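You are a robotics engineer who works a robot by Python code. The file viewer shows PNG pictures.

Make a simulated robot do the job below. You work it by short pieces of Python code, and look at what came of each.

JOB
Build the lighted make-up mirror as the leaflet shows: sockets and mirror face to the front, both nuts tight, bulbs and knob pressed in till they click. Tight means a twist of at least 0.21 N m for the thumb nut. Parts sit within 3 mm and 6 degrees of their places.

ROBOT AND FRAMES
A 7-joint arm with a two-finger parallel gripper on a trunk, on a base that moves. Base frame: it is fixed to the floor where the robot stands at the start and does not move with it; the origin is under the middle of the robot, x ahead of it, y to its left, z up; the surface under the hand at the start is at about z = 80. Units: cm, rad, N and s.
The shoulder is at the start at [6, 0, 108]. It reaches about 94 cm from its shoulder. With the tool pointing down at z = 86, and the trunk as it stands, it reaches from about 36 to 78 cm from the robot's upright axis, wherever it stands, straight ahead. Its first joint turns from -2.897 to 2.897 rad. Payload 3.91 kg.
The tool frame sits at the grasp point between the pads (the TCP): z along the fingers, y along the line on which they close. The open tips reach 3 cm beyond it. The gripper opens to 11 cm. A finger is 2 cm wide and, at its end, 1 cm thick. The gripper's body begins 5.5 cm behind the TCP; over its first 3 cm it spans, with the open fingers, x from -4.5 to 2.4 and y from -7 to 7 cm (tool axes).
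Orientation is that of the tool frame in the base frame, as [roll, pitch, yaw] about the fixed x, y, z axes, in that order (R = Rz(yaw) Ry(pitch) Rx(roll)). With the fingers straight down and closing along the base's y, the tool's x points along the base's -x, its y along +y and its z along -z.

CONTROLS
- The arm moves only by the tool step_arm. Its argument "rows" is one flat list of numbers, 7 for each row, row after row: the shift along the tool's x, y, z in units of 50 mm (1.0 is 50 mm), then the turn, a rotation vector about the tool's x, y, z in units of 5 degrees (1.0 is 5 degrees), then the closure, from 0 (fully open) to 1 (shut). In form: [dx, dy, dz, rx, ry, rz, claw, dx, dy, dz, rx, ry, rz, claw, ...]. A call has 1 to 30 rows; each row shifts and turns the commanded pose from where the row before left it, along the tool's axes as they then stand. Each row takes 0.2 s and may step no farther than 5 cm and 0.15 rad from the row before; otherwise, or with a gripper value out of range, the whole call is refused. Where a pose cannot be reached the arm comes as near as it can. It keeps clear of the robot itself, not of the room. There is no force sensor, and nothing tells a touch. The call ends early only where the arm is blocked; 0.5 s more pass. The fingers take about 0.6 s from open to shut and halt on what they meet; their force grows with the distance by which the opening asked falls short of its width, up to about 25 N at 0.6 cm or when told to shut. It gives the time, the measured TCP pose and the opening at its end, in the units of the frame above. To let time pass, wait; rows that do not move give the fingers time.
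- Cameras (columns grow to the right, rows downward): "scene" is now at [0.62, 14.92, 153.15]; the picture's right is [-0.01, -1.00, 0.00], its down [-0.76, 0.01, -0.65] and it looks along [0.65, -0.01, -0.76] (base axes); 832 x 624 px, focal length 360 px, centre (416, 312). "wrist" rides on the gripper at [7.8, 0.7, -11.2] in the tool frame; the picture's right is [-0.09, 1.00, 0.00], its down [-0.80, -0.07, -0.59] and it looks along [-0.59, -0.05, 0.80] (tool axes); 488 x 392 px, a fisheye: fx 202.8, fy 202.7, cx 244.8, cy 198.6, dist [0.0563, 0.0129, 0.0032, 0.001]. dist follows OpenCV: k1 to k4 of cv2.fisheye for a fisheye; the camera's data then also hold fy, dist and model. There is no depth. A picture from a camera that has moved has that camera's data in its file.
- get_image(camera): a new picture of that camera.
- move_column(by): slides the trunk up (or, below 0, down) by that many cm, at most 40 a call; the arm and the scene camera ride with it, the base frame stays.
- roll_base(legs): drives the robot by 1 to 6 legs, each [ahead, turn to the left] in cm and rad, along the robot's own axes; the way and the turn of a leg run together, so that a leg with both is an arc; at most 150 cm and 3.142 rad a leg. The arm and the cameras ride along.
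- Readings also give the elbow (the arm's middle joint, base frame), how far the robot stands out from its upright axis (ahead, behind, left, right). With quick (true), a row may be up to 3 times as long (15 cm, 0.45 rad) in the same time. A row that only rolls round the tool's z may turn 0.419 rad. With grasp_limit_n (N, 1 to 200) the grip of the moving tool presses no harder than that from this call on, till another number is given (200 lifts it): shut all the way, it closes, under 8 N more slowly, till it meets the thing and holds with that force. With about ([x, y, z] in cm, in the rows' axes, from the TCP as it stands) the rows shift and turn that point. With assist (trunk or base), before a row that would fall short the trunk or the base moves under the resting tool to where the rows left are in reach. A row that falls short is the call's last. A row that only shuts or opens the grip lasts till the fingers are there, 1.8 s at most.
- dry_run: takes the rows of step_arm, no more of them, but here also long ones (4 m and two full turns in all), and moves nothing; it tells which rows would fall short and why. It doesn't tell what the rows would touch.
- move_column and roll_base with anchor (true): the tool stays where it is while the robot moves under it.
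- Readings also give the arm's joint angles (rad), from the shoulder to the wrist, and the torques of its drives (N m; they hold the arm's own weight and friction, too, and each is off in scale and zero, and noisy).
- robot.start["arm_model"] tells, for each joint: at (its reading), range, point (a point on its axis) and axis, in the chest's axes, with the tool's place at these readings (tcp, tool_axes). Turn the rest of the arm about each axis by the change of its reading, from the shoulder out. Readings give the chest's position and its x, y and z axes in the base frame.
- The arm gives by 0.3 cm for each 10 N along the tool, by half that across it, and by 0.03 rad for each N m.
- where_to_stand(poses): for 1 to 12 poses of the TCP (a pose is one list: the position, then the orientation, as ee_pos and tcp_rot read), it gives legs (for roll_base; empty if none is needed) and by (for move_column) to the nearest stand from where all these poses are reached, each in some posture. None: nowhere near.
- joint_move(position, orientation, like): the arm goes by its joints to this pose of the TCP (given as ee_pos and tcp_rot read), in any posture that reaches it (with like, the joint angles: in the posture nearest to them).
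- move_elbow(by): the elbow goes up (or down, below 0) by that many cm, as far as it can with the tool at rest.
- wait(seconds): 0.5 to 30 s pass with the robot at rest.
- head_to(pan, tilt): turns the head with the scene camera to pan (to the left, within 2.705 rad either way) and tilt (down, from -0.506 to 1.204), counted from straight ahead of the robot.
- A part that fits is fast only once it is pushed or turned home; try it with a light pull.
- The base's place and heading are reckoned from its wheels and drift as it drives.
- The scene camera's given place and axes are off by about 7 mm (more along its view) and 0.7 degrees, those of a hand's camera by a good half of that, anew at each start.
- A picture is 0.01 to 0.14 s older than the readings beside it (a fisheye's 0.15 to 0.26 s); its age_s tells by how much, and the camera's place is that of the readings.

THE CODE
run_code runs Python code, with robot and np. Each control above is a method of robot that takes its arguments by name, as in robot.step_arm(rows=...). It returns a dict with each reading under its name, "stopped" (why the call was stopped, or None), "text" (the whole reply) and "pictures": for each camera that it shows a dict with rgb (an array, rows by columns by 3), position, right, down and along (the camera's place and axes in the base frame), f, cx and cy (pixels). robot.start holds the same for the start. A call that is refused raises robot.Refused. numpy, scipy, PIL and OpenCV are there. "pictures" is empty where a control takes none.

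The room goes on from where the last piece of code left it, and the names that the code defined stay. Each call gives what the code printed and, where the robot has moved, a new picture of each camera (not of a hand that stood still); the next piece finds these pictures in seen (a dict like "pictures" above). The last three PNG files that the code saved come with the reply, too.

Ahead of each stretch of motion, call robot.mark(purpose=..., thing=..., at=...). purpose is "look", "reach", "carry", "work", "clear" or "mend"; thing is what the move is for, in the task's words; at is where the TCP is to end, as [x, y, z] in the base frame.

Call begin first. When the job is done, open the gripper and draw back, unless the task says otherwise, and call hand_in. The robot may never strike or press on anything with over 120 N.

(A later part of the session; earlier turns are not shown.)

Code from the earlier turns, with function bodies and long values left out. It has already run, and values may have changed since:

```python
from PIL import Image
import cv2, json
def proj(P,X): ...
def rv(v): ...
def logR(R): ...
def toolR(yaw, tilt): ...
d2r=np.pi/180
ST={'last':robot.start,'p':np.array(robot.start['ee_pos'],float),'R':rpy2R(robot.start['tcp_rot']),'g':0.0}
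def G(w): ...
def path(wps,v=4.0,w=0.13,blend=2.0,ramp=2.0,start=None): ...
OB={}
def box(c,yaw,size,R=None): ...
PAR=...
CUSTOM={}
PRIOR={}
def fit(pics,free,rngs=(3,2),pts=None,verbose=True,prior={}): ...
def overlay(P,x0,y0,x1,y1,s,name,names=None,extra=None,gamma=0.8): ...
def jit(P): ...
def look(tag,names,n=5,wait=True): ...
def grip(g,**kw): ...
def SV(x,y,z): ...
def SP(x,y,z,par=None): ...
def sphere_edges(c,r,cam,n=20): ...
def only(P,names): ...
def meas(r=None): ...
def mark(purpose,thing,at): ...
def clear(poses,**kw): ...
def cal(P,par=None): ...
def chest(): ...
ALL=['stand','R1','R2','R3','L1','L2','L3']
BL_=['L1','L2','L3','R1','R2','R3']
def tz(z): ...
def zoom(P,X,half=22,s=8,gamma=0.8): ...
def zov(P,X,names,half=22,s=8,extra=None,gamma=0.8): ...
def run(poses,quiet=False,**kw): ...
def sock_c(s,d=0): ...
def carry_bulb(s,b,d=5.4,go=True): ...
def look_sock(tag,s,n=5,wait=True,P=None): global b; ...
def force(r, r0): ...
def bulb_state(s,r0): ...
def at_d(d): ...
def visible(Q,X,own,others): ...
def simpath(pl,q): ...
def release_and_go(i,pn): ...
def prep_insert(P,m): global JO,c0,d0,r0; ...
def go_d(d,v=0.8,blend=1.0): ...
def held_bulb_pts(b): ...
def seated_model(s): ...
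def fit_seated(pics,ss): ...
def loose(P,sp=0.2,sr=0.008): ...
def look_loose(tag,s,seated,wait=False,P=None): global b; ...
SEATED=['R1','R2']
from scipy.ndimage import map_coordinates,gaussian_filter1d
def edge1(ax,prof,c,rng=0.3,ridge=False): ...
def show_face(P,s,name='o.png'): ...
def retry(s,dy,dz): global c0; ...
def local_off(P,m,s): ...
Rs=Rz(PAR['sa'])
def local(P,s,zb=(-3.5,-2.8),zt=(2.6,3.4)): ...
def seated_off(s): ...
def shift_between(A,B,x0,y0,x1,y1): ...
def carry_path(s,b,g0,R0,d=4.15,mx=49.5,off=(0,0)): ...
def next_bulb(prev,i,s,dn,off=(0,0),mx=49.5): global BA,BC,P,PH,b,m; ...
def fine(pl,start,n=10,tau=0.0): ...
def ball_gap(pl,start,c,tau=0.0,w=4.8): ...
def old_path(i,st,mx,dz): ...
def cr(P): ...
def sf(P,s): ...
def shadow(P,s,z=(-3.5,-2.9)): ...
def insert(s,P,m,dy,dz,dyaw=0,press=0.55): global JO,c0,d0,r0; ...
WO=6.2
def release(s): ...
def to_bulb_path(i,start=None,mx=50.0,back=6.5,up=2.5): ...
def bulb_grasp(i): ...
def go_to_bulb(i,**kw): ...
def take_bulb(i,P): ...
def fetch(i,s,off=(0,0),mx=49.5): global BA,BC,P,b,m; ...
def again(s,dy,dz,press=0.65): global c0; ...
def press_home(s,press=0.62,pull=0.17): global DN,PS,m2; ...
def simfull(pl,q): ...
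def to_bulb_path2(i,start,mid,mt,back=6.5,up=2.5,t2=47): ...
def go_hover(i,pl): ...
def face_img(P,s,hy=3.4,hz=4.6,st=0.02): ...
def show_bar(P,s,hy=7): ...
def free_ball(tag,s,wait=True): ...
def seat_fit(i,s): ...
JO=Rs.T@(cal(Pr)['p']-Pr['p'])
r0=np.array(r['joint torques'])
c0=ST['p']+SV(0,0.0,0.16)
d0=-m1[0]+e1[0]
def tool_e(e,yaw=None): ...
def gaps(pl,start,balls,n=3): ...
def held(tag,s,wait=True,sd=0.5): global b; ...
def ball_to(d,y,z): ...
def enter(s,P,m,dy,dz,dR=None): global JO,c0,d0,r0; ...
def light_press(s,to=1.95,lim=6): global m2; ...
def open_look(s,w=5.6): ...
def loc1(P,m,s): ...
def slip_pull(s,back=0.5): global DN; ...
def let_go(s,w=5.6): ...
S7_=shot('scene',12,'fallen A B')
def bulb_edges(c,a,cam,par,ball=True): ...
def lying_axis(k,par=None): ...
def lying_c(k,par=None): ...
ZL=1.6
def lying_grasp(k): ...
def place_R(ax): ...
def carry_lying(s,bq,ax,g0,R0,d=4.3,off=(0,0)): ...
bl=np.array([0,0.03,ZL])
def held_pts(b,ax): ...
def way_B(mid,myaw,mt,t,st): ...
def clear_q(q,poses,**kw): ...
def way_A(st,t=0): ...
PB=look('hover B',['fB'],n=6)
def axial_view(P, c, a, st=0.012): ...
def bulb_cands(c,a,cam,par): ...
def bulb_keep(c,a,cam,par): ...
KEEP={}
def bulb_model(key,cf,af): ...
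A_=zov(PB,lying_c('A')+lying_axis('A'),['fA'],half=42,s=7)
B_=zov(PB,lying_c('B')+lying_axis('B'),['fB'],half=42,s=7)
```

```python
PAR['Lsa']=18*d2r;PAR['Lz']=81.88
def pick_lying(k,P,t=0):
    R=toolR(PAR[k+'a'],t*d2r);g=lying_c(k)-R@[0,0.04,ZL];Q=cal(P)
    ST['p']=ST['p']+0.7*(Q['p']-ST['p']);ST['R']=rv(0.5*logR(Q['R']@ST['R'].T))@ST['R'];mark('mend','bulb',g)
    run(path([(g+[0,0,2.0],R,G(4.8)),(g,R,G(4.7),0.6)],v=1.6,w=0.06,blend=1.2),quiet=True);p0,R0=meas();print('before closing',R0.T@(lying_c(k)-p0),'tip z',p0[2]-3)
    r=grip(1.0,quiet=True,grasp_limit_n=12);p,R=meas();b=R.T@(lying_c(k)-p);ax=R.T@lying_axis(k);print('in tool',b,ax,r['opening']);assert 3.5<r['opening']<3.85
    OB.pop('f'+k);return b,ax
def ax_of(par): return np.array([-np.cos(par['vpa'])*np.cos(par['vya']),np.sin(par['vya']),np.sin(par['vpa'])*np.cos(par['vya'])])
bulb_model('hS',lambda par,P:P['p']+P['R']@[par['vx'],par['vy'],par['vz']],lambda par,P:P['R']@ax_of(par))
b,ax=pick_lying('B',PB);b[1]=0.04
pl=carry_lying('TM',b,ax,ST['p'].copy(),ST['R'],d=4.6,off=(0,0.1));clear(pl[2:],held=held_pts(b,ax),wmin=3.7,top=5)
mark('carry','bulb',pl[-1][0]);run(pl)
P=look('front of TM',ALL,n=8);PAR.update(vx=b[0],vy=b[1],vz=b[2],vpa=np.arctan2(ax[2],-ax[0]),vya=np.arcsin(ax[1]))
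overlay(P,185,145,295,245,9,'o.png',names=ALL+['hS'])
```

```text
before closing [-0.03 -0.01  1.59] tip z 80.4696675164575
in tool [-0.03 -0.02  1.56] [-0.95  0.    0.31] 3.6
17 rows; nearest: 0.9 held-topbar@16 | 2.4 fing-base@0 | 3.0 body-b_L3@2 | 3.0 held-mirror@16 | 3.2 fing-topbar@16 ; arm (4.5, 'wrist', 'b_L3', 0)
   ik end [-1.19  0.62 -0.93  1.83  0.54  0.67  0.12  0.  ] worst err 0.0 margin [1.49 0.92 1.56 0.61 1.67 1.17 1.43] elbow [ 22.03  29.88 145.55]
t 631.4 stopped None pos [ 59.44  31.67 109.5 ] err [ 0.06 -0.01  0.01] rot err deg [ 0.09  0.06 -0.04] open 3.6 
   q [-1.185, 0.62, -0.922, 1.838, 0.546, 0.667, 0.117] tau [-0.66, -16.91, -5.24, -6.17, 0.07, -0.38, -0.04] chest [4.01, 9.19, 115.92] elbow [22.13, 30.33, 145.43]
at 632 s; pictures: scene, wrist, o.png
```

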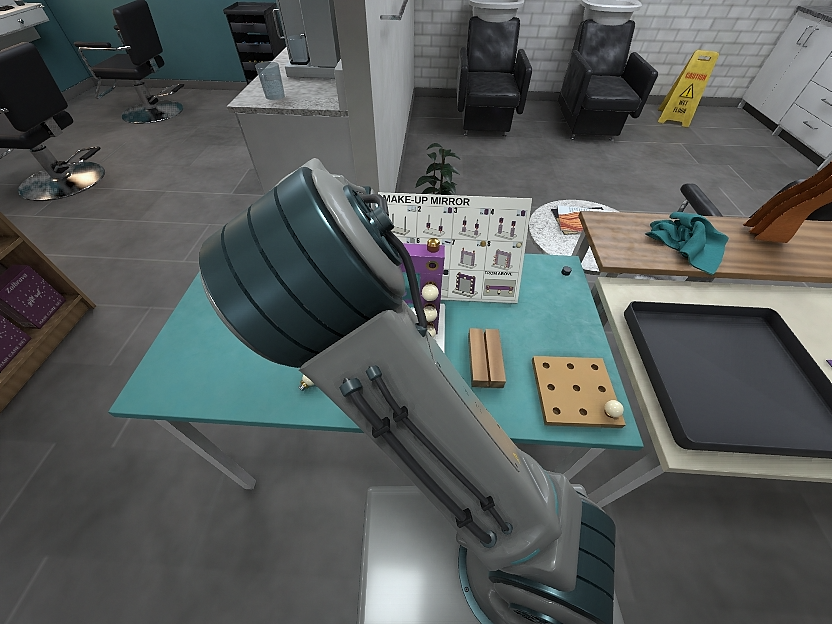

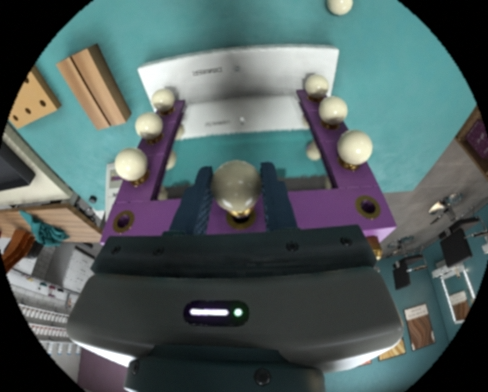

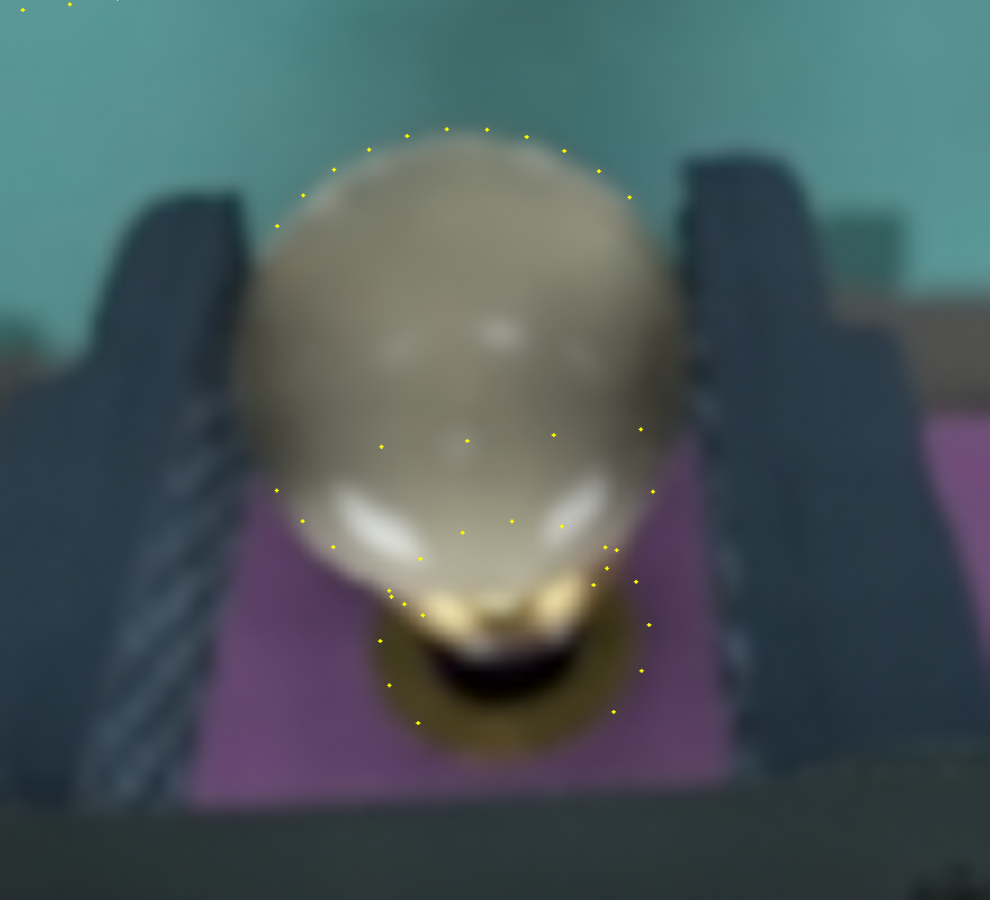

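```python
def ring_model(s):
    def f(par,P):
        c=sock_c(s)+SV(0,par['ky'],par['kz']);X=[];T=[];cam=np.array(P['position']);k=('ring',s,P['id'])
        for r,n in((par['kR'],40),(par['kr'],24)):
            for t in np.arange(n)*2*np.pi/n: X.append(c+SV(0,r*np.cos(t),r*np.sin(t)));T.append(SV(0,-np.sin(t),np.cos(t)))
        X=np.array(X);T=np.array(T)
        if k not in KEEP:
            cc=P['p']+P['R']@[PAR['vx'],PAR['vy'],PAR['vz']];a=P['R']@ax_of(PAR);V=X-cam;V/=np.linalg.norm(V,axis=1)[:,None];Y=X[:,None]+np.arange(-9,0,0.05)[None,:,None]*V[:,None]-cc;ss=Y@a;rr=np.linalg.norm(Y-ss[...,None]*a,axis=2)
            KEEP[k]=np.stack([np.linalg.norm(Y,axis=2)-PAR['ur'],np.maximum(rr-PAR['Lrc'],np.maximum(ss-PAR['LLc'],1.4-ss)),np.maximum(rr-PAR['Lrs'],np.maximum(ss-PAR['LLs'],2-ss))]).min((0,2))>0.17
        return X[KEEP[k]],T[KEEP[k]],[]
    CUSTOM['k'+s]=f
for s in('TM','TL','TR'): ring_model(s)
PAR.update(ky=0,kz=0.08,kR=1.38,kr=0.75)
def steep(P,s,b0,pa0,show=True):
    global b,ax
    Q=only(P,['hS']);Q['occ']=[];fit([Q],['vx','vy','vz','vpa','vya'],rngs=(3,2,1.5),prior={'vx':(b0[0],0.12),'vy':(0.03,0.1),'vz':(b0[2],0.08),'vpa':(pa0,1.5*d2r),'vya':(0,5*d2r)})
    b=np.array([PAR['vx'],PAR['vy'],PAR['vz']]);ax=ax_of(PAR)
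    P['names']=ALL;P['tops']=BL_;P['occ']=[box(SP(-1.3,0,11.1),PAR['sa'],[0.2,19,21]),(P['p']+P['R']@b,P['R'],np.array([1.5,1.5,1.5])),(P['p']+P['R']@(b+2.6*ax),P['R'],np.array([0.7,1.,0.7]))]+[box(sock_c(k,2.4),PAR['sa'],[3,3.2,3.2]) for k in SEATED]
    fit([P],jit(P),rngs=(3,2,1.5),verbose=2,prior=loose(P,0.1,0.004))
    K=only(P,['k'+s]);K['occ']=[];fit([K],['ky','kz'],rngs=(3,2,1.5),prior={'ky':(0,0.3),'kz':(0.08,0.15)})
    C=cal(P);o=sock_c(s)+SV(0,PAR['ky'],PAR['kz']);m=Rs.T@(C['p']+C['R']@b-o);a=Rs.T@C['R']@ax;tip=m+PAR['LLs']*a
    print('ball',m,'tip',tip,'axis y,z deg',a[1:]/d2r,'err',Rs.T@(P['p']-ST['p']))
    if show: K['names']=['k'+s,'hS'];overlay(K,190,150,290,240,9,'o.png')
    return m,a,tip
BG=b.copy();PA0=np.arctan2(ax[2],-ax[0]);m,a,tip=steep(P,'TM',BG,PA0);overlay(P,80,40,420,260,3.3,'r.png')
```

```text
vx=-0.07(0.04) vy=0.01(0.03) vz=1.54(0.07) vpa=18.98(1.07) vya=0.34(1.21)
res [(174, 20, 0.11)]
j174x=0.02(0.04) j174y=0.03(0.06) j174z=0.03(0.03) j174rx=0.07(0.08) j174ry=0.32(0.12) j174rz=0.07(0.12)
res [(174, 132, 0.32)]
ky=-0.04(0.02) kz=0.02(0.02)
res [(174, 29, 0.17)]
ball [-4.54  0.09  0.04] tip [-1.03  0.11 -0.02] axis y,z deg [ 0.23 -0.98] err [ 0.06  0.03 -0.03]
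at 632 s; pictures: o.png, r.png
```

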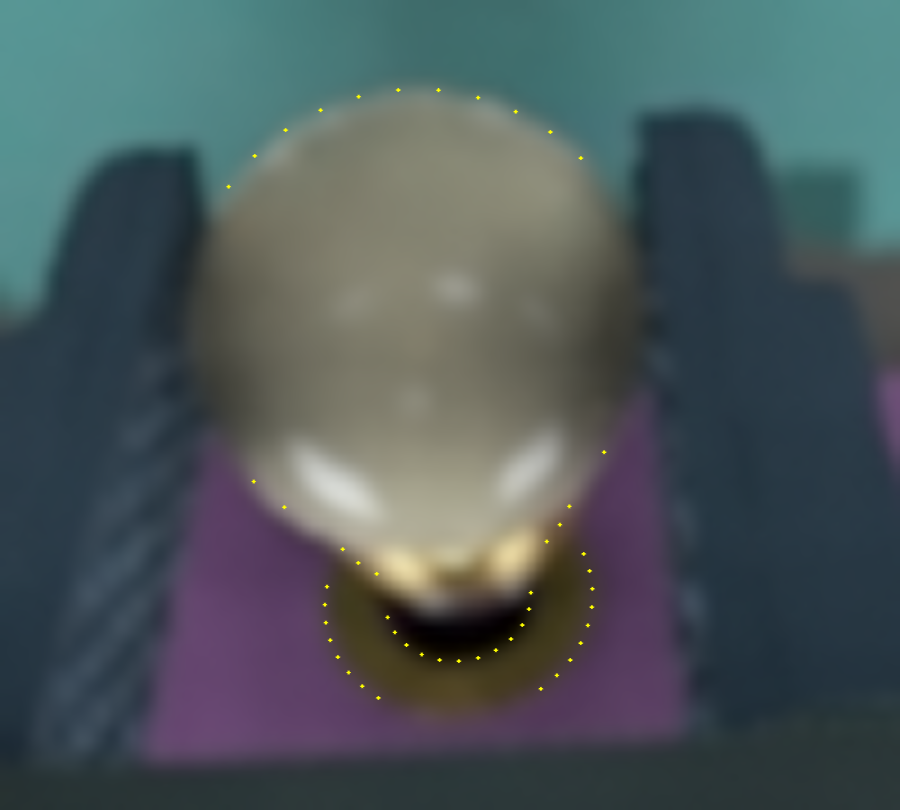

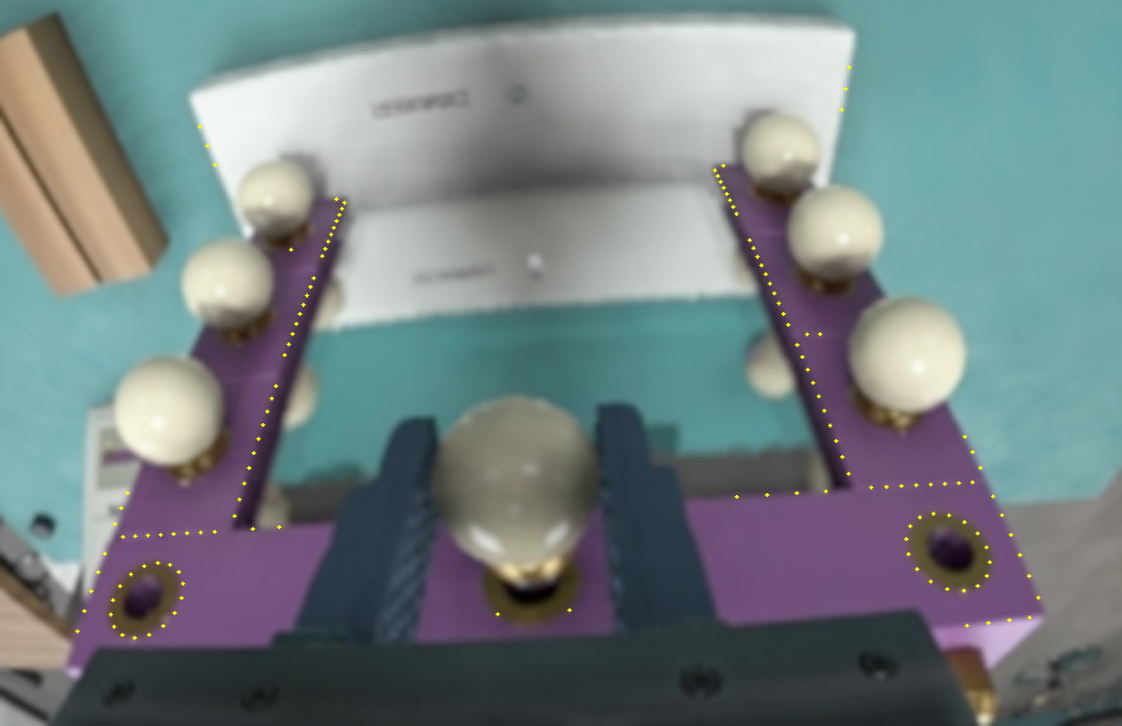

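```python
def enter2(s,P,m,a,tip,gain=1.0):
    global r0,c0,d0,JO
    e=Rs.T@(P['p']-ST['p']);w=Rs@np.cross(a,[1,0,0])*0.6;R=rv(w)@ST['R'];tp=b+PAR['LLs']*ax
    JO=Rs.T@(cal(P)['p']-P['p'])-[0,PAR['ky'],PAR['kz']];c0=ST['p']+ST['R']@tp-R@tp+SV(0,-gain*tip[1]+0.3*e[1],-gain*tip[2]+0.3*e[2]);d0=-m[0]+e[0];r0=np.array(ST['last']['joint torques'])
    mark('work','bulb',at_d(2.4))
    run(path([(at_d(min(3.9,d0)),R,1.0,0.5),(at_d(3.15),None,1.0,0.7)],v=0.7,w=0.03,blend=0.8),quiet=True,grasp_limit_n=8);m1,e1,F1=bulb_state(s,r0)
    if m1[0]<-3.37 and F1[0]<-2.5: print('caught at the rim');return False
    return True
if enter2('TM',P,m,a,tip): light_press('TM',2.0,8)
```

```text
t 633.1 ball [-3.12 -0.09 -0.05] err [ 0.03 -0.07 -0.09] F [-0.1  -0.26 -0.45] open 3.66
t 634.4 ball [-2.47 -0.09  0.07] err [-0.47 -0.06  0.03] F [-6.79 -0.71 -2.49] open 3.66
at 634 s; pictures: scene, wrist
```

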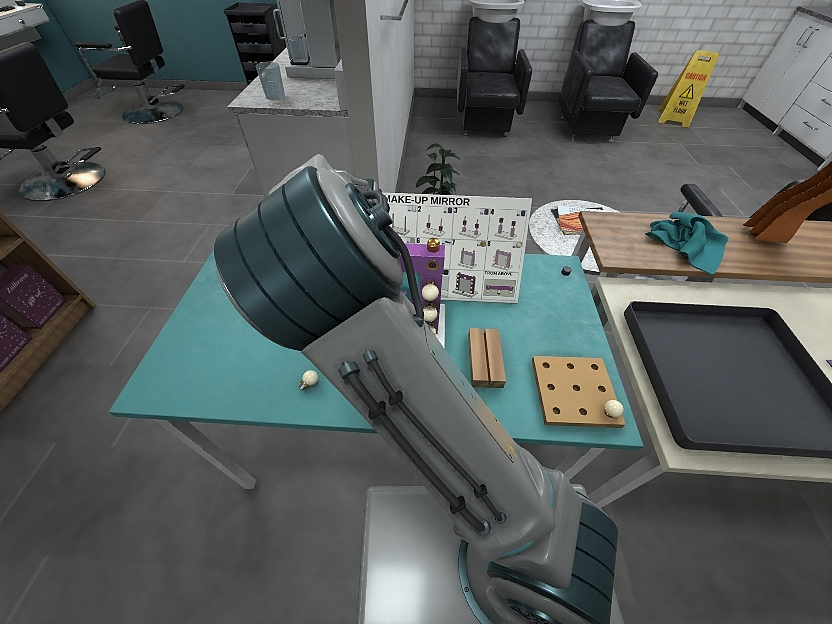

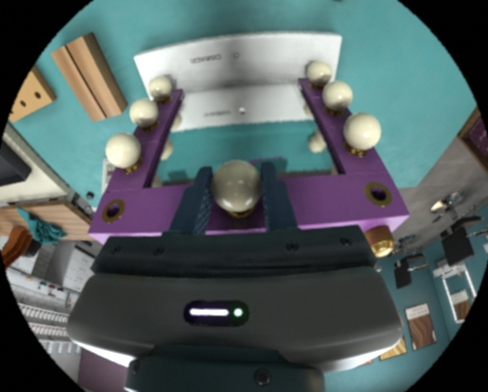

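```python
run([(at_d(1.9),ST['R'],1.0),(at_d(1.8),ST['R'],1.0),(at_d(1.8),ST['R'],1.0)],quiet=True);m2,e2,F2=bulb_state('TM',r0)
def steep_seat(tag,s,wait=True):
    Pq=look(tag,ALL,n=8,wait=wait);Q=only(Pq,['hU']);Q['occ']=[(Pq['p']+Pq['R']@(b+2.6*ax),Pq['R'],np.array([0.3,0.9,0.3]))]
    fit([Q],['vx','vy','vz'],rngs=(3,2),prior={'vx':(b[0],0.3),'vy':(b[1],0.3),'vz':(b[2],0.12)},verbose=False);bk=np.array([PAR['vx'],PAR['vy'],PAR['vz']])
    Pq['tops']=BL_;Pq['occ']=[box(SP(-1.3,0,11.1),PAR['sa'],[0.2,19,21]),(Pq['p']+Pq['R']@bk,Pq['R'],np.array([1.5,1.5,1.5])),(Pq['p']+Pq['R']@(bk+2.4*ax),Pq['R'],np.array([0.9,1.2,0.9]))]+[box(sock_c(k,2.4),PAR['sa'],[3,3.2,3.2]) for k in SEATED if k!=s]
    fit([Pq],jit(Pq),rngs=(3,2,1.5),verbose=False,prior=loose(Pq,0.1,0.004));C=cal(Pq);mq=Rs.T@(C['p']+C['R']@bk-sock_c(s))
    print(tag,'b',bk,'ball',mq,'j',C['p']-Pq['p'],'err',Rs.T@(Pq['p']-ST['p']),'open',Pq['open']);return Pq,mq
PS,mp=steep_seat('TM pressed','TM');Image.fromarray(zoom(PS,sock_c('TM',1.6),half=40,s=10,gamma=0.65)).save('o.png')
```

```text
t 635.2 ball [-2.34 -0.09  0.05] err [-0.53 -0.06  0.01] F [-9.86 -0.49 -0.76] open 3.66
TM pressed b [0.09 0.04 1.33] ball [-2.49 -0.02  0.2 ] j [-0.03  0.05 -0.05] err [-0.45  0.01  0.01] open 3.66
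175 cm/px 0.077;
at 636 s; pictures: scene, wrist, o.png
```

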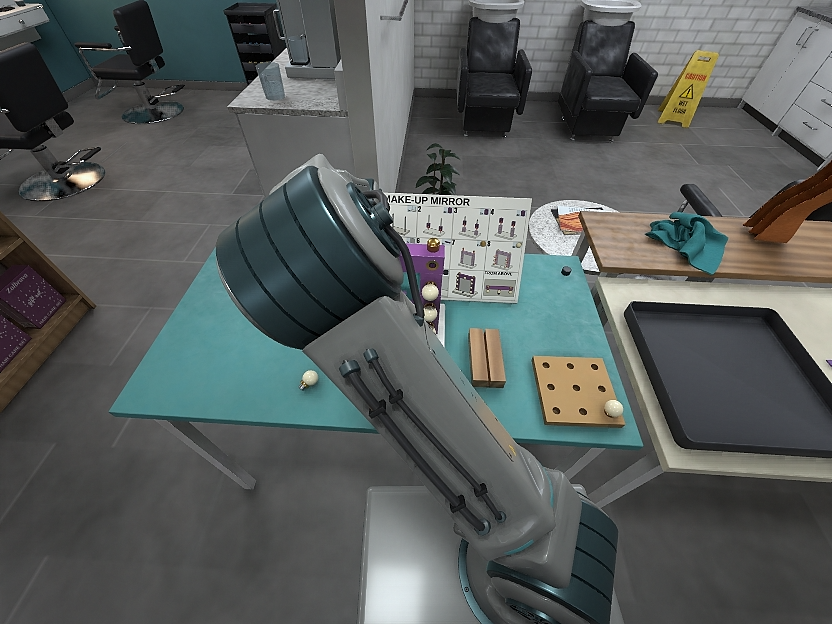

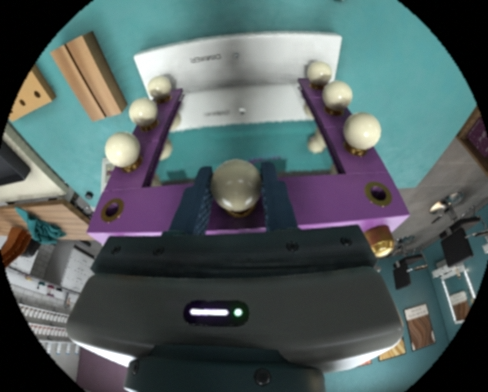

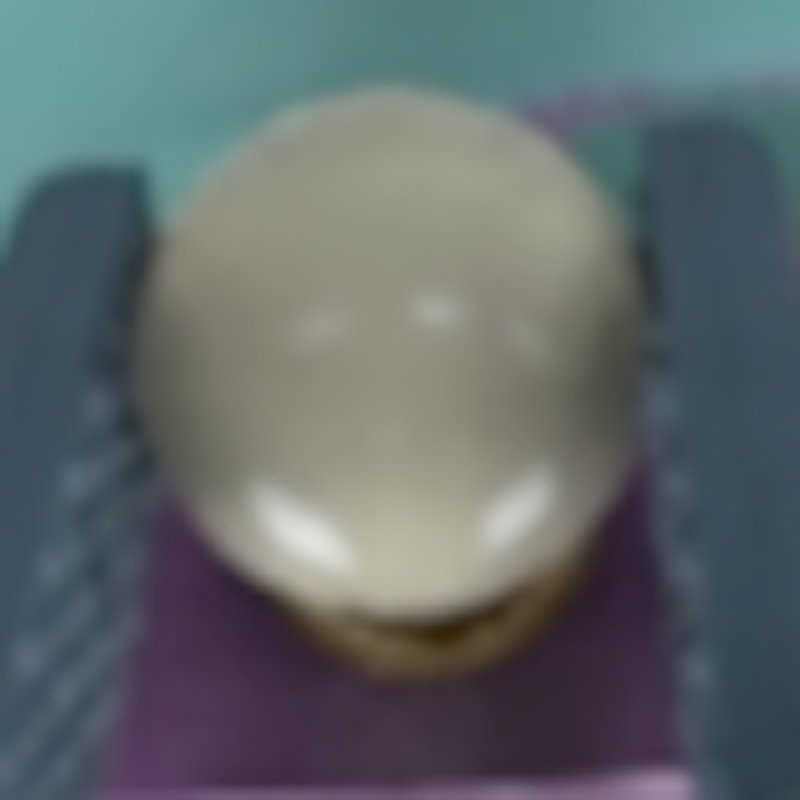

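```python
def let_go2(s,w=WO):
    R=ST['R'];m_,e_,F_=bulb_state(s,r0);pn=ST['p']+SV(min(0,e_[0]+0.22),0,0);mark('clear','bulb',pn)
    run([((ST['p']+pn)/2,R,1.0),(pn,R,1.0)],quiet=True);bulb_state(s,r0)
    run([(pn,R,1.0),(pn,R,1.0),(pn,R,G(w))],quiet=True,grasp_limit_n=1.5)
let_go2('TM');Pq,mq=steep_seat('TM free','TM')
def perp(m_,P,s):
    v=Rs.T@(sock_c(s,2.4)-np.array(cal(P)['position']));v/=np.linalg.norm(v);n=np.array([-v[2],0,v[0]]);n/=np.linalg.norm(n);return round(float((m_-[-2.35,0,0.04])@n),2)
print('across the view, pressed / free:',perp(mp,PS,'TM'),perp(mq,Pq,'TM'))
Image.fromarray(np.hstack([zoom(PS,sock_c('TM',1.6),half=36,s=8,gamma=0.65),zoom(Pq,sock_c('TM',1.6),half=36,s=8,gamma=0.65)])).save('o.png')
```

```text
t 635.7 ball [-2.3  -0.09  0.05] err [-0.49 -0.06  0.01] F [-9.92 -0.14 -0.89] open 3.66
t 636.4 ball [-2.29 -0.1   0.04] err [-0.22 -0.07 -0.  ] F [-4.03  0.86 -1.65] open 3.66
TM free b [0.3  0.11 1.27] ball [-2.45 -0.02  0.18] j [ 0.05  0.03 -0.06] err [-0.03 -0.04 -0.01] open 6.18
across the view, pressed / free: 0.04 0.04
175 cm/px 0.077; 176 cm/px 0.076;
at 638 s; pictures: scene, wrist, o.png
```

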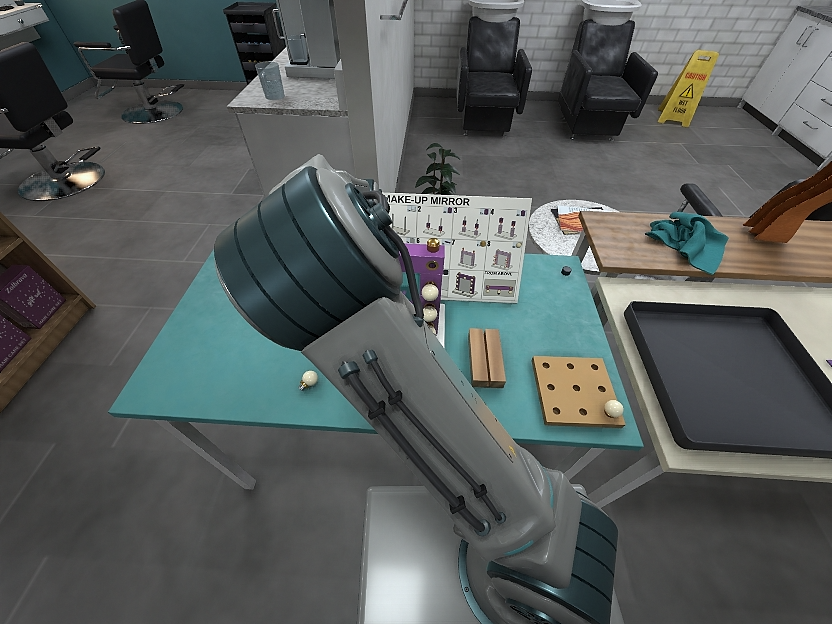

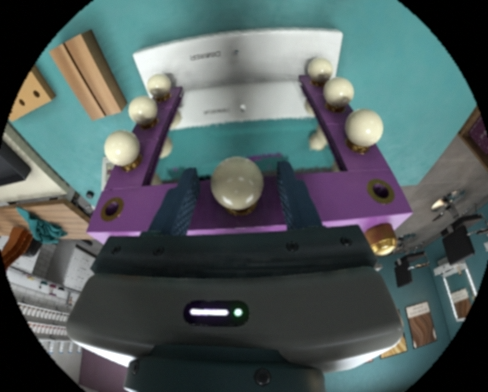

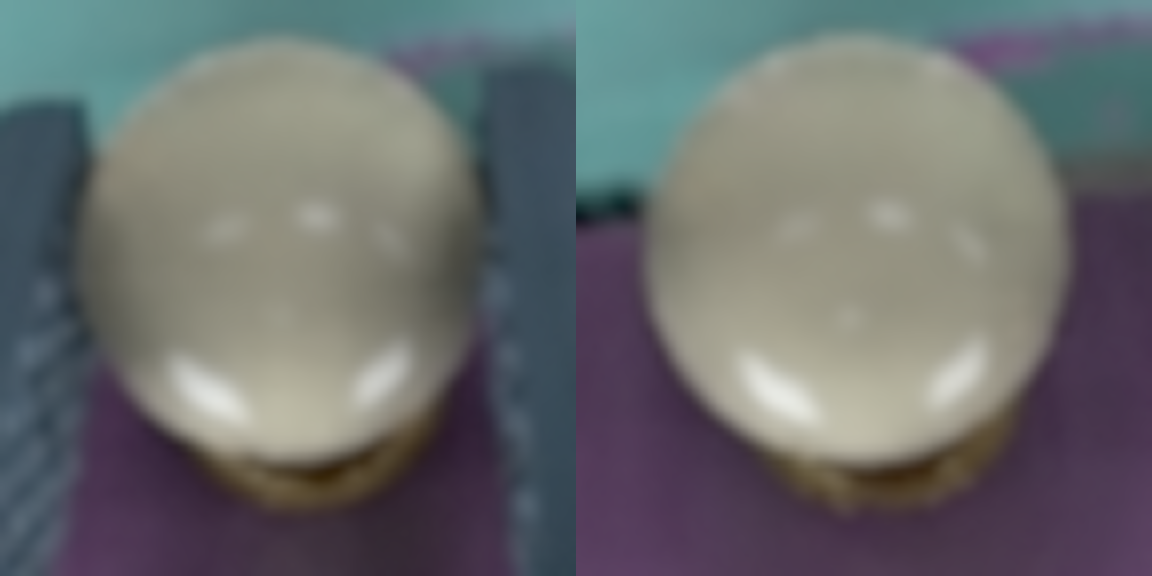

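```python
SEATED.append('TM');OB['b_TM']=box(sock_c('TM',2.4),PAR['sa'],[3.8,3.8,3.8]);balls={s:sock_c(s,2.45) for s in SEATED}
st=(ST['p'],ST['R'],ST['g']);q0=np.array(ST['last']['joint angles']);ch,hd=chest();TA=-7
RA=toolR(PAR['Aa'],TA*d2r);gA=lying_c('A')-RA@[0,0.04,ZL]
plA=path([(st[0]+SV(-2.4,0,1.2),None,G(WO),0.6),(st[0]+SV(-7,0,2.0),toolR(PAR['sa'],10*d2r),None,0.8),(np.array([47,41,101.]),toolR(65*d2r,0),None),(gA+[-2.5,0.5,9],RA,G(5.0)),(gA+[-0.6,0,4],RA,G(5.0),0.6)],v=4.4,w=0.14)
qs,e,mg,stp=simfull(plA+[(gA,RA,0)],q0);print(len(plA),round(e,3),mg,round(stp,2),qs[-1]);clear(fine(plA,st,2)[6:]+[(gA,RA,G(5))],top=7,skip=['fA']);gp=gaps(plA+[(gA,RA,G(5))],st,{k:balls[k] for k in('TM','L1','L2','L3')});print(gp)
if e<0.01 and mg.min()>0.2 and min(v[0] for v in gp.values())>2.5 and min(v[1] for v in gp.values())>0.9:
    mark('mend','bulb',gA);run(plA,grasp_limit_n=12)
    PA_=look('hover A',['fA'],n=6);PA_['occ']=[];fit([PA_],['Ax','Ay','Aa'],rngs=(4,3,2));Image.fromarray(zov(PA_,lying_c('A')+lying_axis('A'),['fA'],half=42,s=8)).save('o.png')
```

```text
25 0.0 [1.63 0.99 1.62 0.66 2.31 1.19 1.37] 0.11 [-0.95  1.06 -0.18  1.53  0.06  0.56 -1.63]
45 rows; nearest: 0.4 fing-table@44 | 2.4 cam-b_L2@44 | 2.6 cam-b_L3@43 | 3.0 fing-b_TM@0 | 3.2 body-b_TM@10 | 4.5 fing-base@44 | 6.0 body-b_L3@30 ; arm (6.9, 'wrist', 'b_L3', 44)
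   ik end [-0.94  1.06 -0.18  1.53  0.06  0.56 -1.63  0.  ] worst err 0.0 margin [1.63 0.99 1.64 0.66 2.37 1.19 1.37] elbow [ 31.45  36.89 131.19]
{'TM': (4.2, 1.1), 'L1': (7.28, 9.0), 'L2': (3.1, 9.0), 'L3': (2.93, 7.72)}
t 643.2 stopped None pos [50.26 48.76 87.43] err [ 0.01 -0.05 -0.04] rot err deg [-0.1   0.02  0.08] open 5.06 
   q [-0.951, 0.976, -0.173, 1.576, 0.038, 0.597, -1.618] tau [0.45, -24.01, -2.17, -5.56, -0.09, -0.05, -0.07] chest [4.05, 9.33, 115.91] elbow [30.7, 36.02, 134.35]
Ax=50.95(0.02) Ay=48.58(0.02) Aa=138.91(0.73)
res [(177, 50, 0.16)]
at 644 s; pictures: scene, wrist, o.png
```

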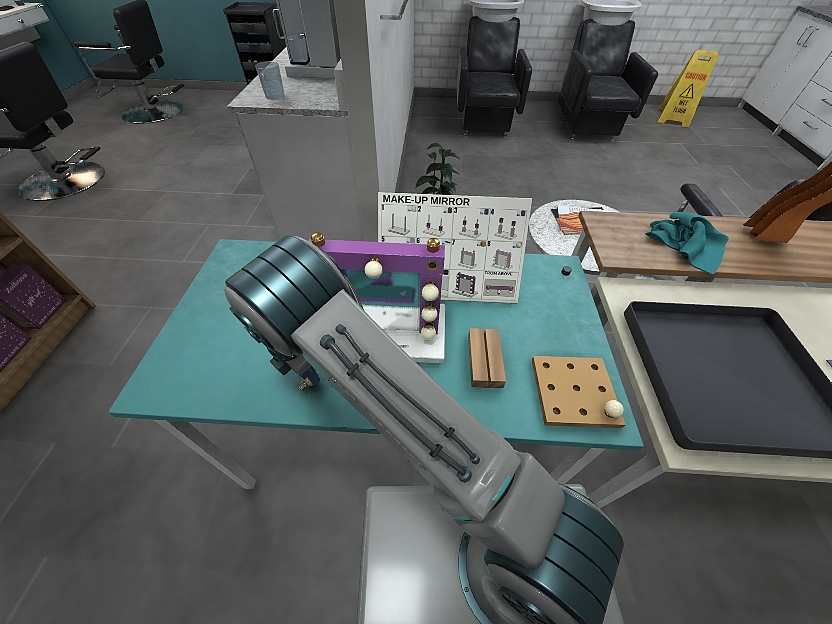

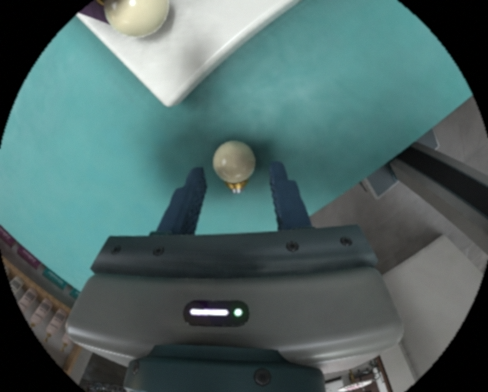

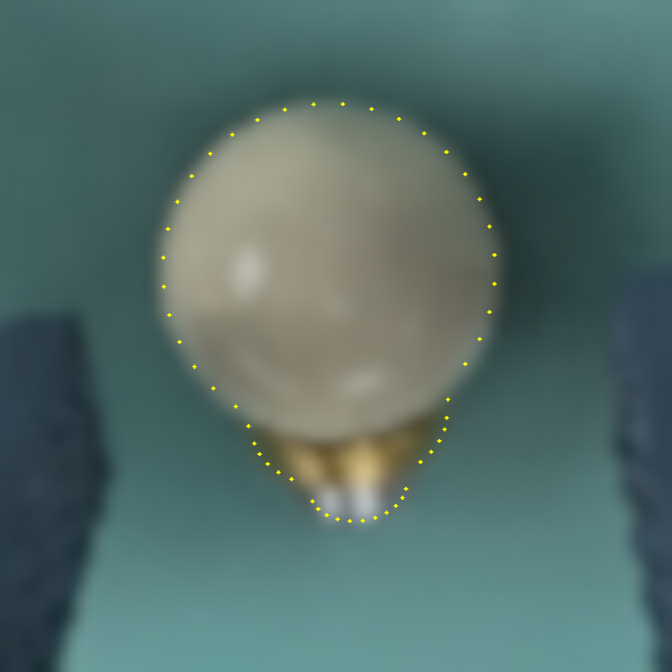

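```python
def place_R(ax):
    R=toolR(PAR['sa'],np.arctan2(ax[2],-ax[0]));a=R@ax;t=SV(1,0,0);return rv(np.cross(a,t))@R
def carry_A(b,ax,g0,R0):
    R=place_R(ax);p=sock_c('TL',4.5)+SV(0,0,0.1)-R@b
    return path([(g0+[-0.6,0,3],None,None,0.4),(np.array([48.5,47,99]),toolR(65*d2r,0),None),(p+SV(-4,0,0.3),R,None),(p+SV(-1.2,0,0),R,None,0.5),(p,R,None,0.25)],v=4.4,w=0.14,start=(g0,R0,1.0))
RA=toolR(PAR['Aa'],TA*d2r);gA=lying_c('A')-RA@[0,0.04,ZL];pl=carry_A(bl,RA.T@lying_axis('A'),gA,RA);pe=(pl[-1][0]+SV(2.4,0,0),pl[-1][1],1)
q0=np.array(ST['last']['joint angles']);qs,e,mg,stp=simfull([(gA,RA,1)]+pl+[pe],q0);print(len(pl),round(e,3),mg,round(stp,2),qs[-1]);clear(pl[2:]+[pe],wmin=3.7,top=7,skip=['fA'])
gp=gaps(pl+[pe],(gA,RA,1),{k:balls[k] for k in('TM','L2','L3')});print(gp)
assert e<0.01 and mg.min()>0.2 and min(v[0] for v in gp.values())>2.3
b,ax=pick_lying('A',PA_,TA);b[1]=0.03;BG=b.copy();PA0=np.arctan2(ax[2],-ax[0])+0.7*d2r
pl=carry_A(b,ax,ST['p'].copy(),ST['R']);mark('carry','bulb',pl[-1][0]);run(pl)
P=look('front of TL',ALL,n=8);PAR.update(vx=b[0],vy=b[1],vz=b[2],vpa=PA0,vya=0,ky=0,kz=0.05)
m,a,tip=steep(P,'TL',BG,PA0);overlay(P,60,40,400,260,3.3,'r.png')
```

```text
25 0.0 [1.6  1.   1.7  0.87 2.28 0.97 1.38] 0.12 [-1.1   0.86 -0.84  1.34  0.58  1.04  0.32]
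24 rows; nearest: 0.9 fing-topbar@23 | 1.6 fing-L3@23 | 2.3 fing-mirror@23 | 2.7 body-nutL@23 | 2.8 fing-nutL@23 | 2.9 cam-b_L3@0 | 2.9 fing-b_L3@23 ; arm (7.3, 'wrist', 'b_L3', 0)
   ik end [-1.1   0.86 -0.84  1.34  0.58  1.04  0.32  0.  ] worst err 0.0 margin [1.6  1.07 1.7  0.87 2.28 0.97 1.43] elbow [ 26.55  34.79 138.96]
{'TM': (7.11, 8.72), 'L2': (3.24, 9.0), 'L3': (3.47, 2.92)}
before closing [ 0.03 -0.08  1.57] tip z 80.4396675164575
in tool [-0.03 -0.09  1.59] [-0.98  0.    0.19] 3.66
t 652.1 stopped None pos [ 60.65  43.91 109.45] err [-0.01 -0.22 -0.12] rot err deg [0.09 0.06 0.09] open 3.66 
   q [-1.175, 0.822, -0.867, 1.436, 0.585, 1.002, 0.325] tau [-0.06, -21.35, -6.04, -6.45, 0.08, -0.24, -0.07] chest [4.12, 9.26, 115.92] elbow [24.55, 34.94, 140.04]
vx=0.02(0.04) vy=0.00(0.03) vz=1.59(0.06) vpa=11.11(0.99) vya=0.08(0.96)
res [(178, 30, 0.32)]
j178x=-0.09(0.06) j178y=0.10(0.06) j178z=0.02(0.04) j178rx=-0.05(0.09) j178ry=0.21(0.11) j178rz=0.12(0.12)
res [(178, 118, 0.18)]
ky=0.03(0.02) kz=-0.02(0.03)
res [(178, 26, 0.2)]
ball [-4.67 -0.11  0.03] tip [-1.16 -0.11  0.  ] axis y,z deg [ 0.06 -0.37] err [ 0.01 -0.16 -0.07]
at 653 s; pictures: scene, wrist, o.png, r.png
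```

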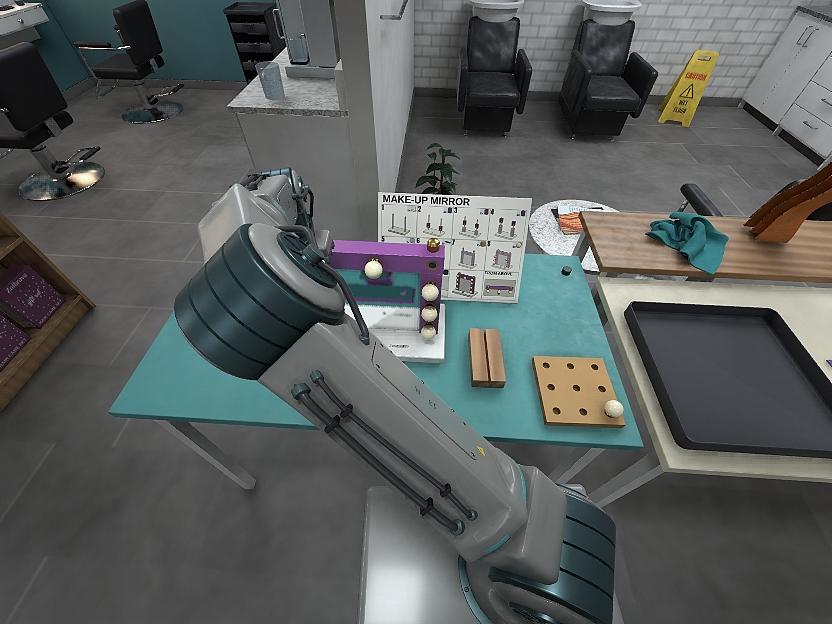

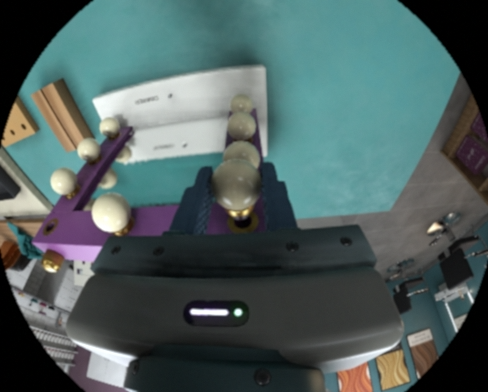

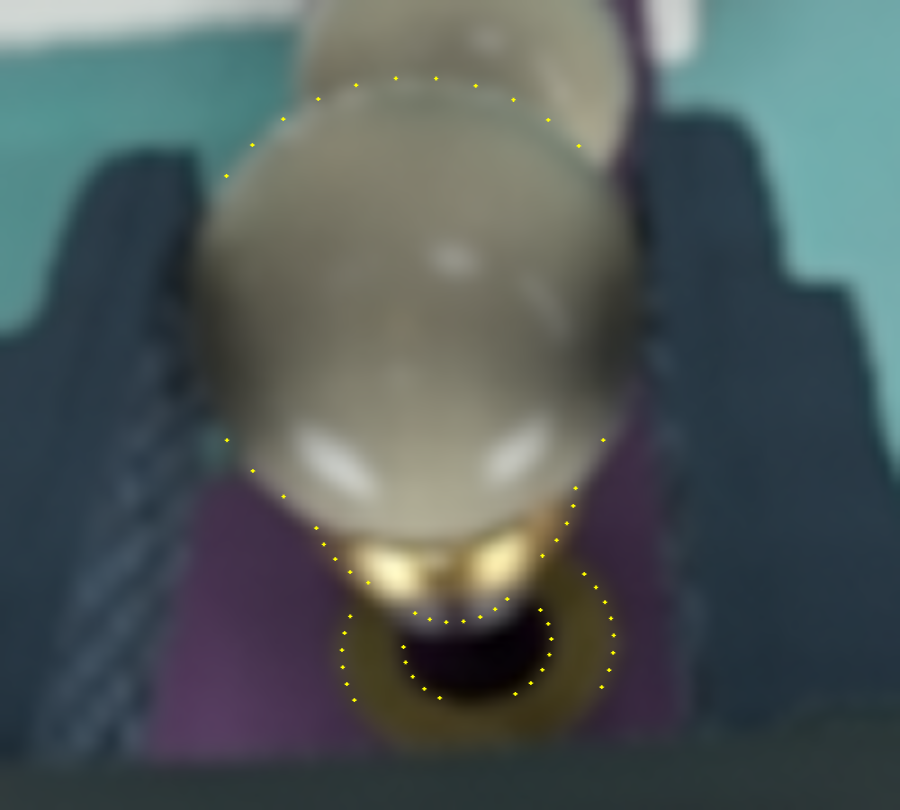

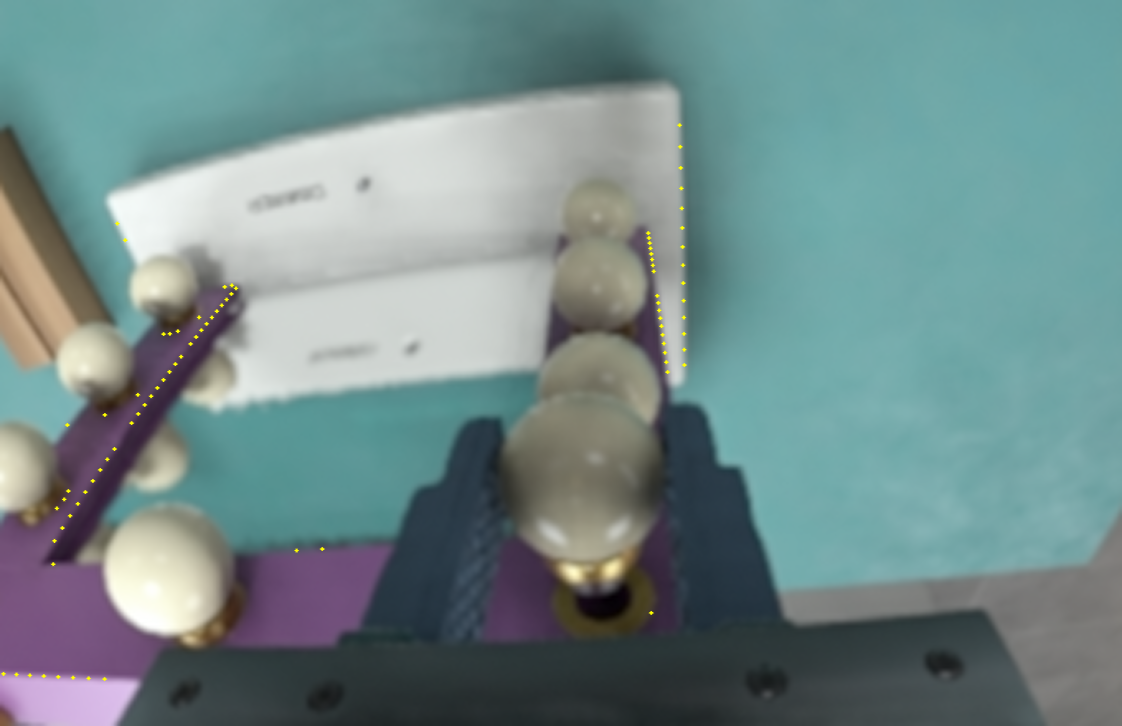

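```python
tip=tip+[0,0,0.03]
if enter2('TL',P,m,a,tip):
    light_press('TL',1.82,8);PS,mp=steep_seat('TL pressed','TL');print(perp(mp,PS,'TL'));Image.fromarray(zoom(PS,sock_c('TL',1.6),half=40,s=10,gamma=0.65)).save('o.png')
```

```text
t 654.0 ball [-3.21  0.03 -0.08] err [-0.07 -0.08 -0.12] F [-0.23 -0.33 -0.38] open 3.65
t 655.3 ball [-2.31 -0.11 -0.04] err [-0.48 -0.21 -0.07] F [-11.64  -4.27   1.47] open 3.70
TL pressed b [0.34 0.04 1.3 ] ball [-2.56  0.05  0.24] j [0.   0.12 0.02] err [-0.5  -0.14 -0.02] open 3.66
-0.03
179 cm/px 0.076;
at 656 s; pictures: scene, wrist, o.png
```

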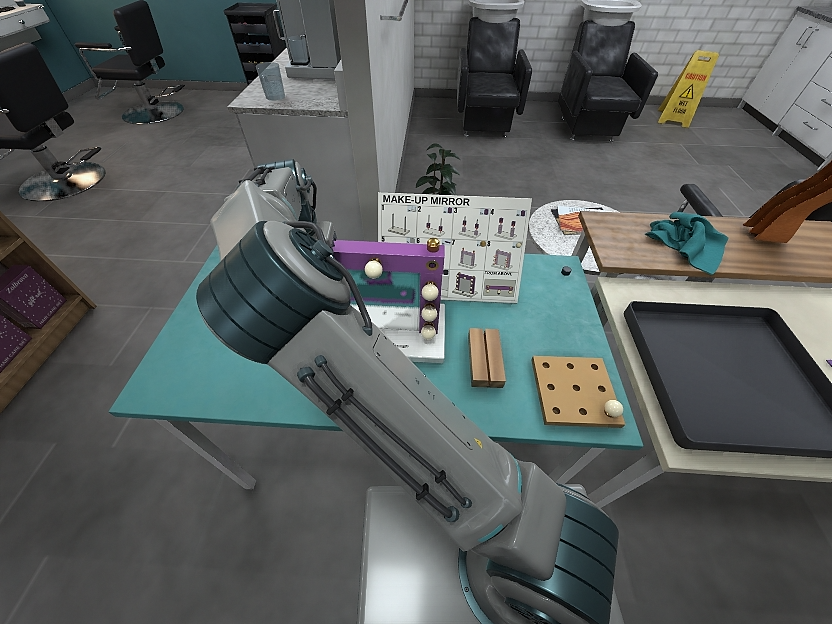

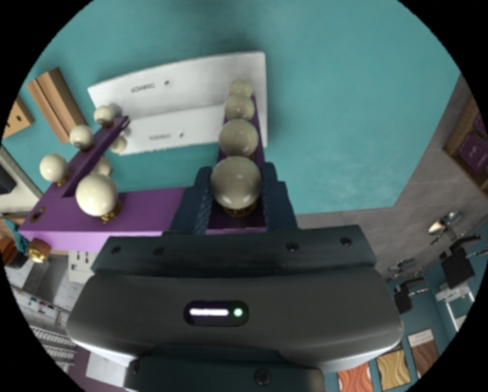

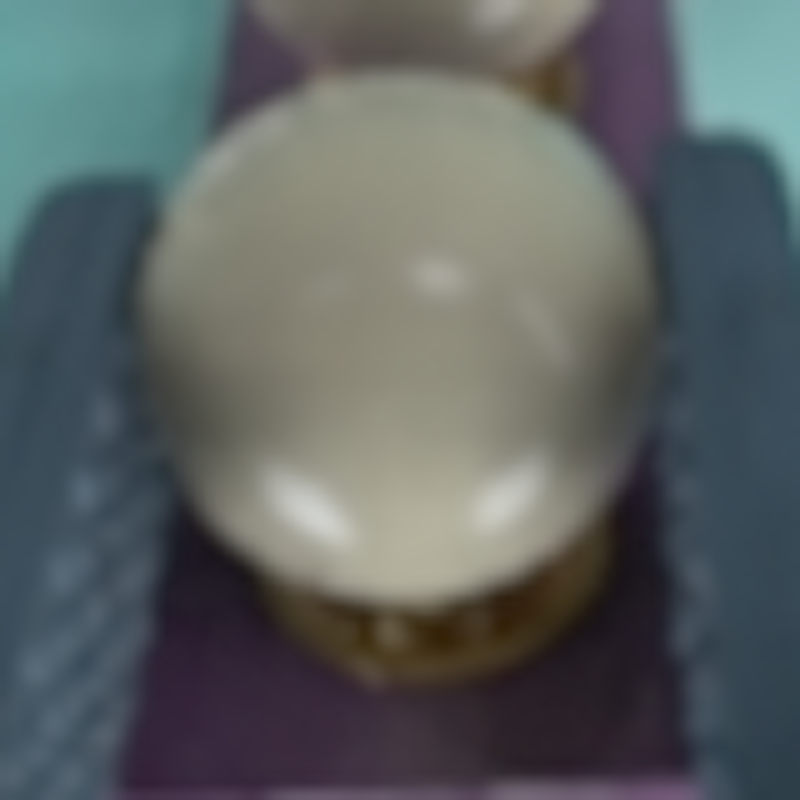

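```python
def let_go2(s,w=WO,dy=0):
    R=ST['R'];m_,e_,F_=bulb_state(s,r0);pn=ST['p']+SV(min(0,e_[0]+0.22),dy,0);mark('clear','bulb',pn)
    run([((ST['p']+pn)/2,R,1.0),(pn,R,1.0)],quiet=True);bulb_state(s,r0)
    run([(pn,R,1.0),(pn,R,1.0),(pn,R,G(w))],quiet=True,grasp_limit_n=1.5)
let_go2('TL',dy=-0.06);Pq,mq=steep_seat('TL free','TL')
print('across the view, pressed / free:',perp(mp,PS,'TL'),perp(mq,Pq,'TL'))
Image.fromarray(np.hstack([zoom(PS,sock_c('TL',1.6),half=36,s=8,gamma=0.65),zoom(Pq,sock_c('TL',1.6),half=36,s=8,gamma=0.65)])).save('o.png')
```

```text
t 655.8 ball [-2.37 -0.05 -0.09] err [-0.55 -0.16 -0.12] F [-10.63  -3.26   1.22] open 3.66
t 656.3 ball [-2.36 -0.06 -0.1 ] err [-0.22 -0.11 -0.13] F [-2.89 -1.37  1.1 ] open 3.66
TL free b [ 0.35 -0.04  1.24] ball [-2.51  0.06  0.2 ] j [-0.1   0.17 -0.01] err [ 0.01 -0.03 -0.09] open 6.18
across the view, pressed / free: -0.03 -0.01
179 cm/px 0.076; 180 cm/px 0.076;
at 658 s; pictures: scene, wrist, o.png
```

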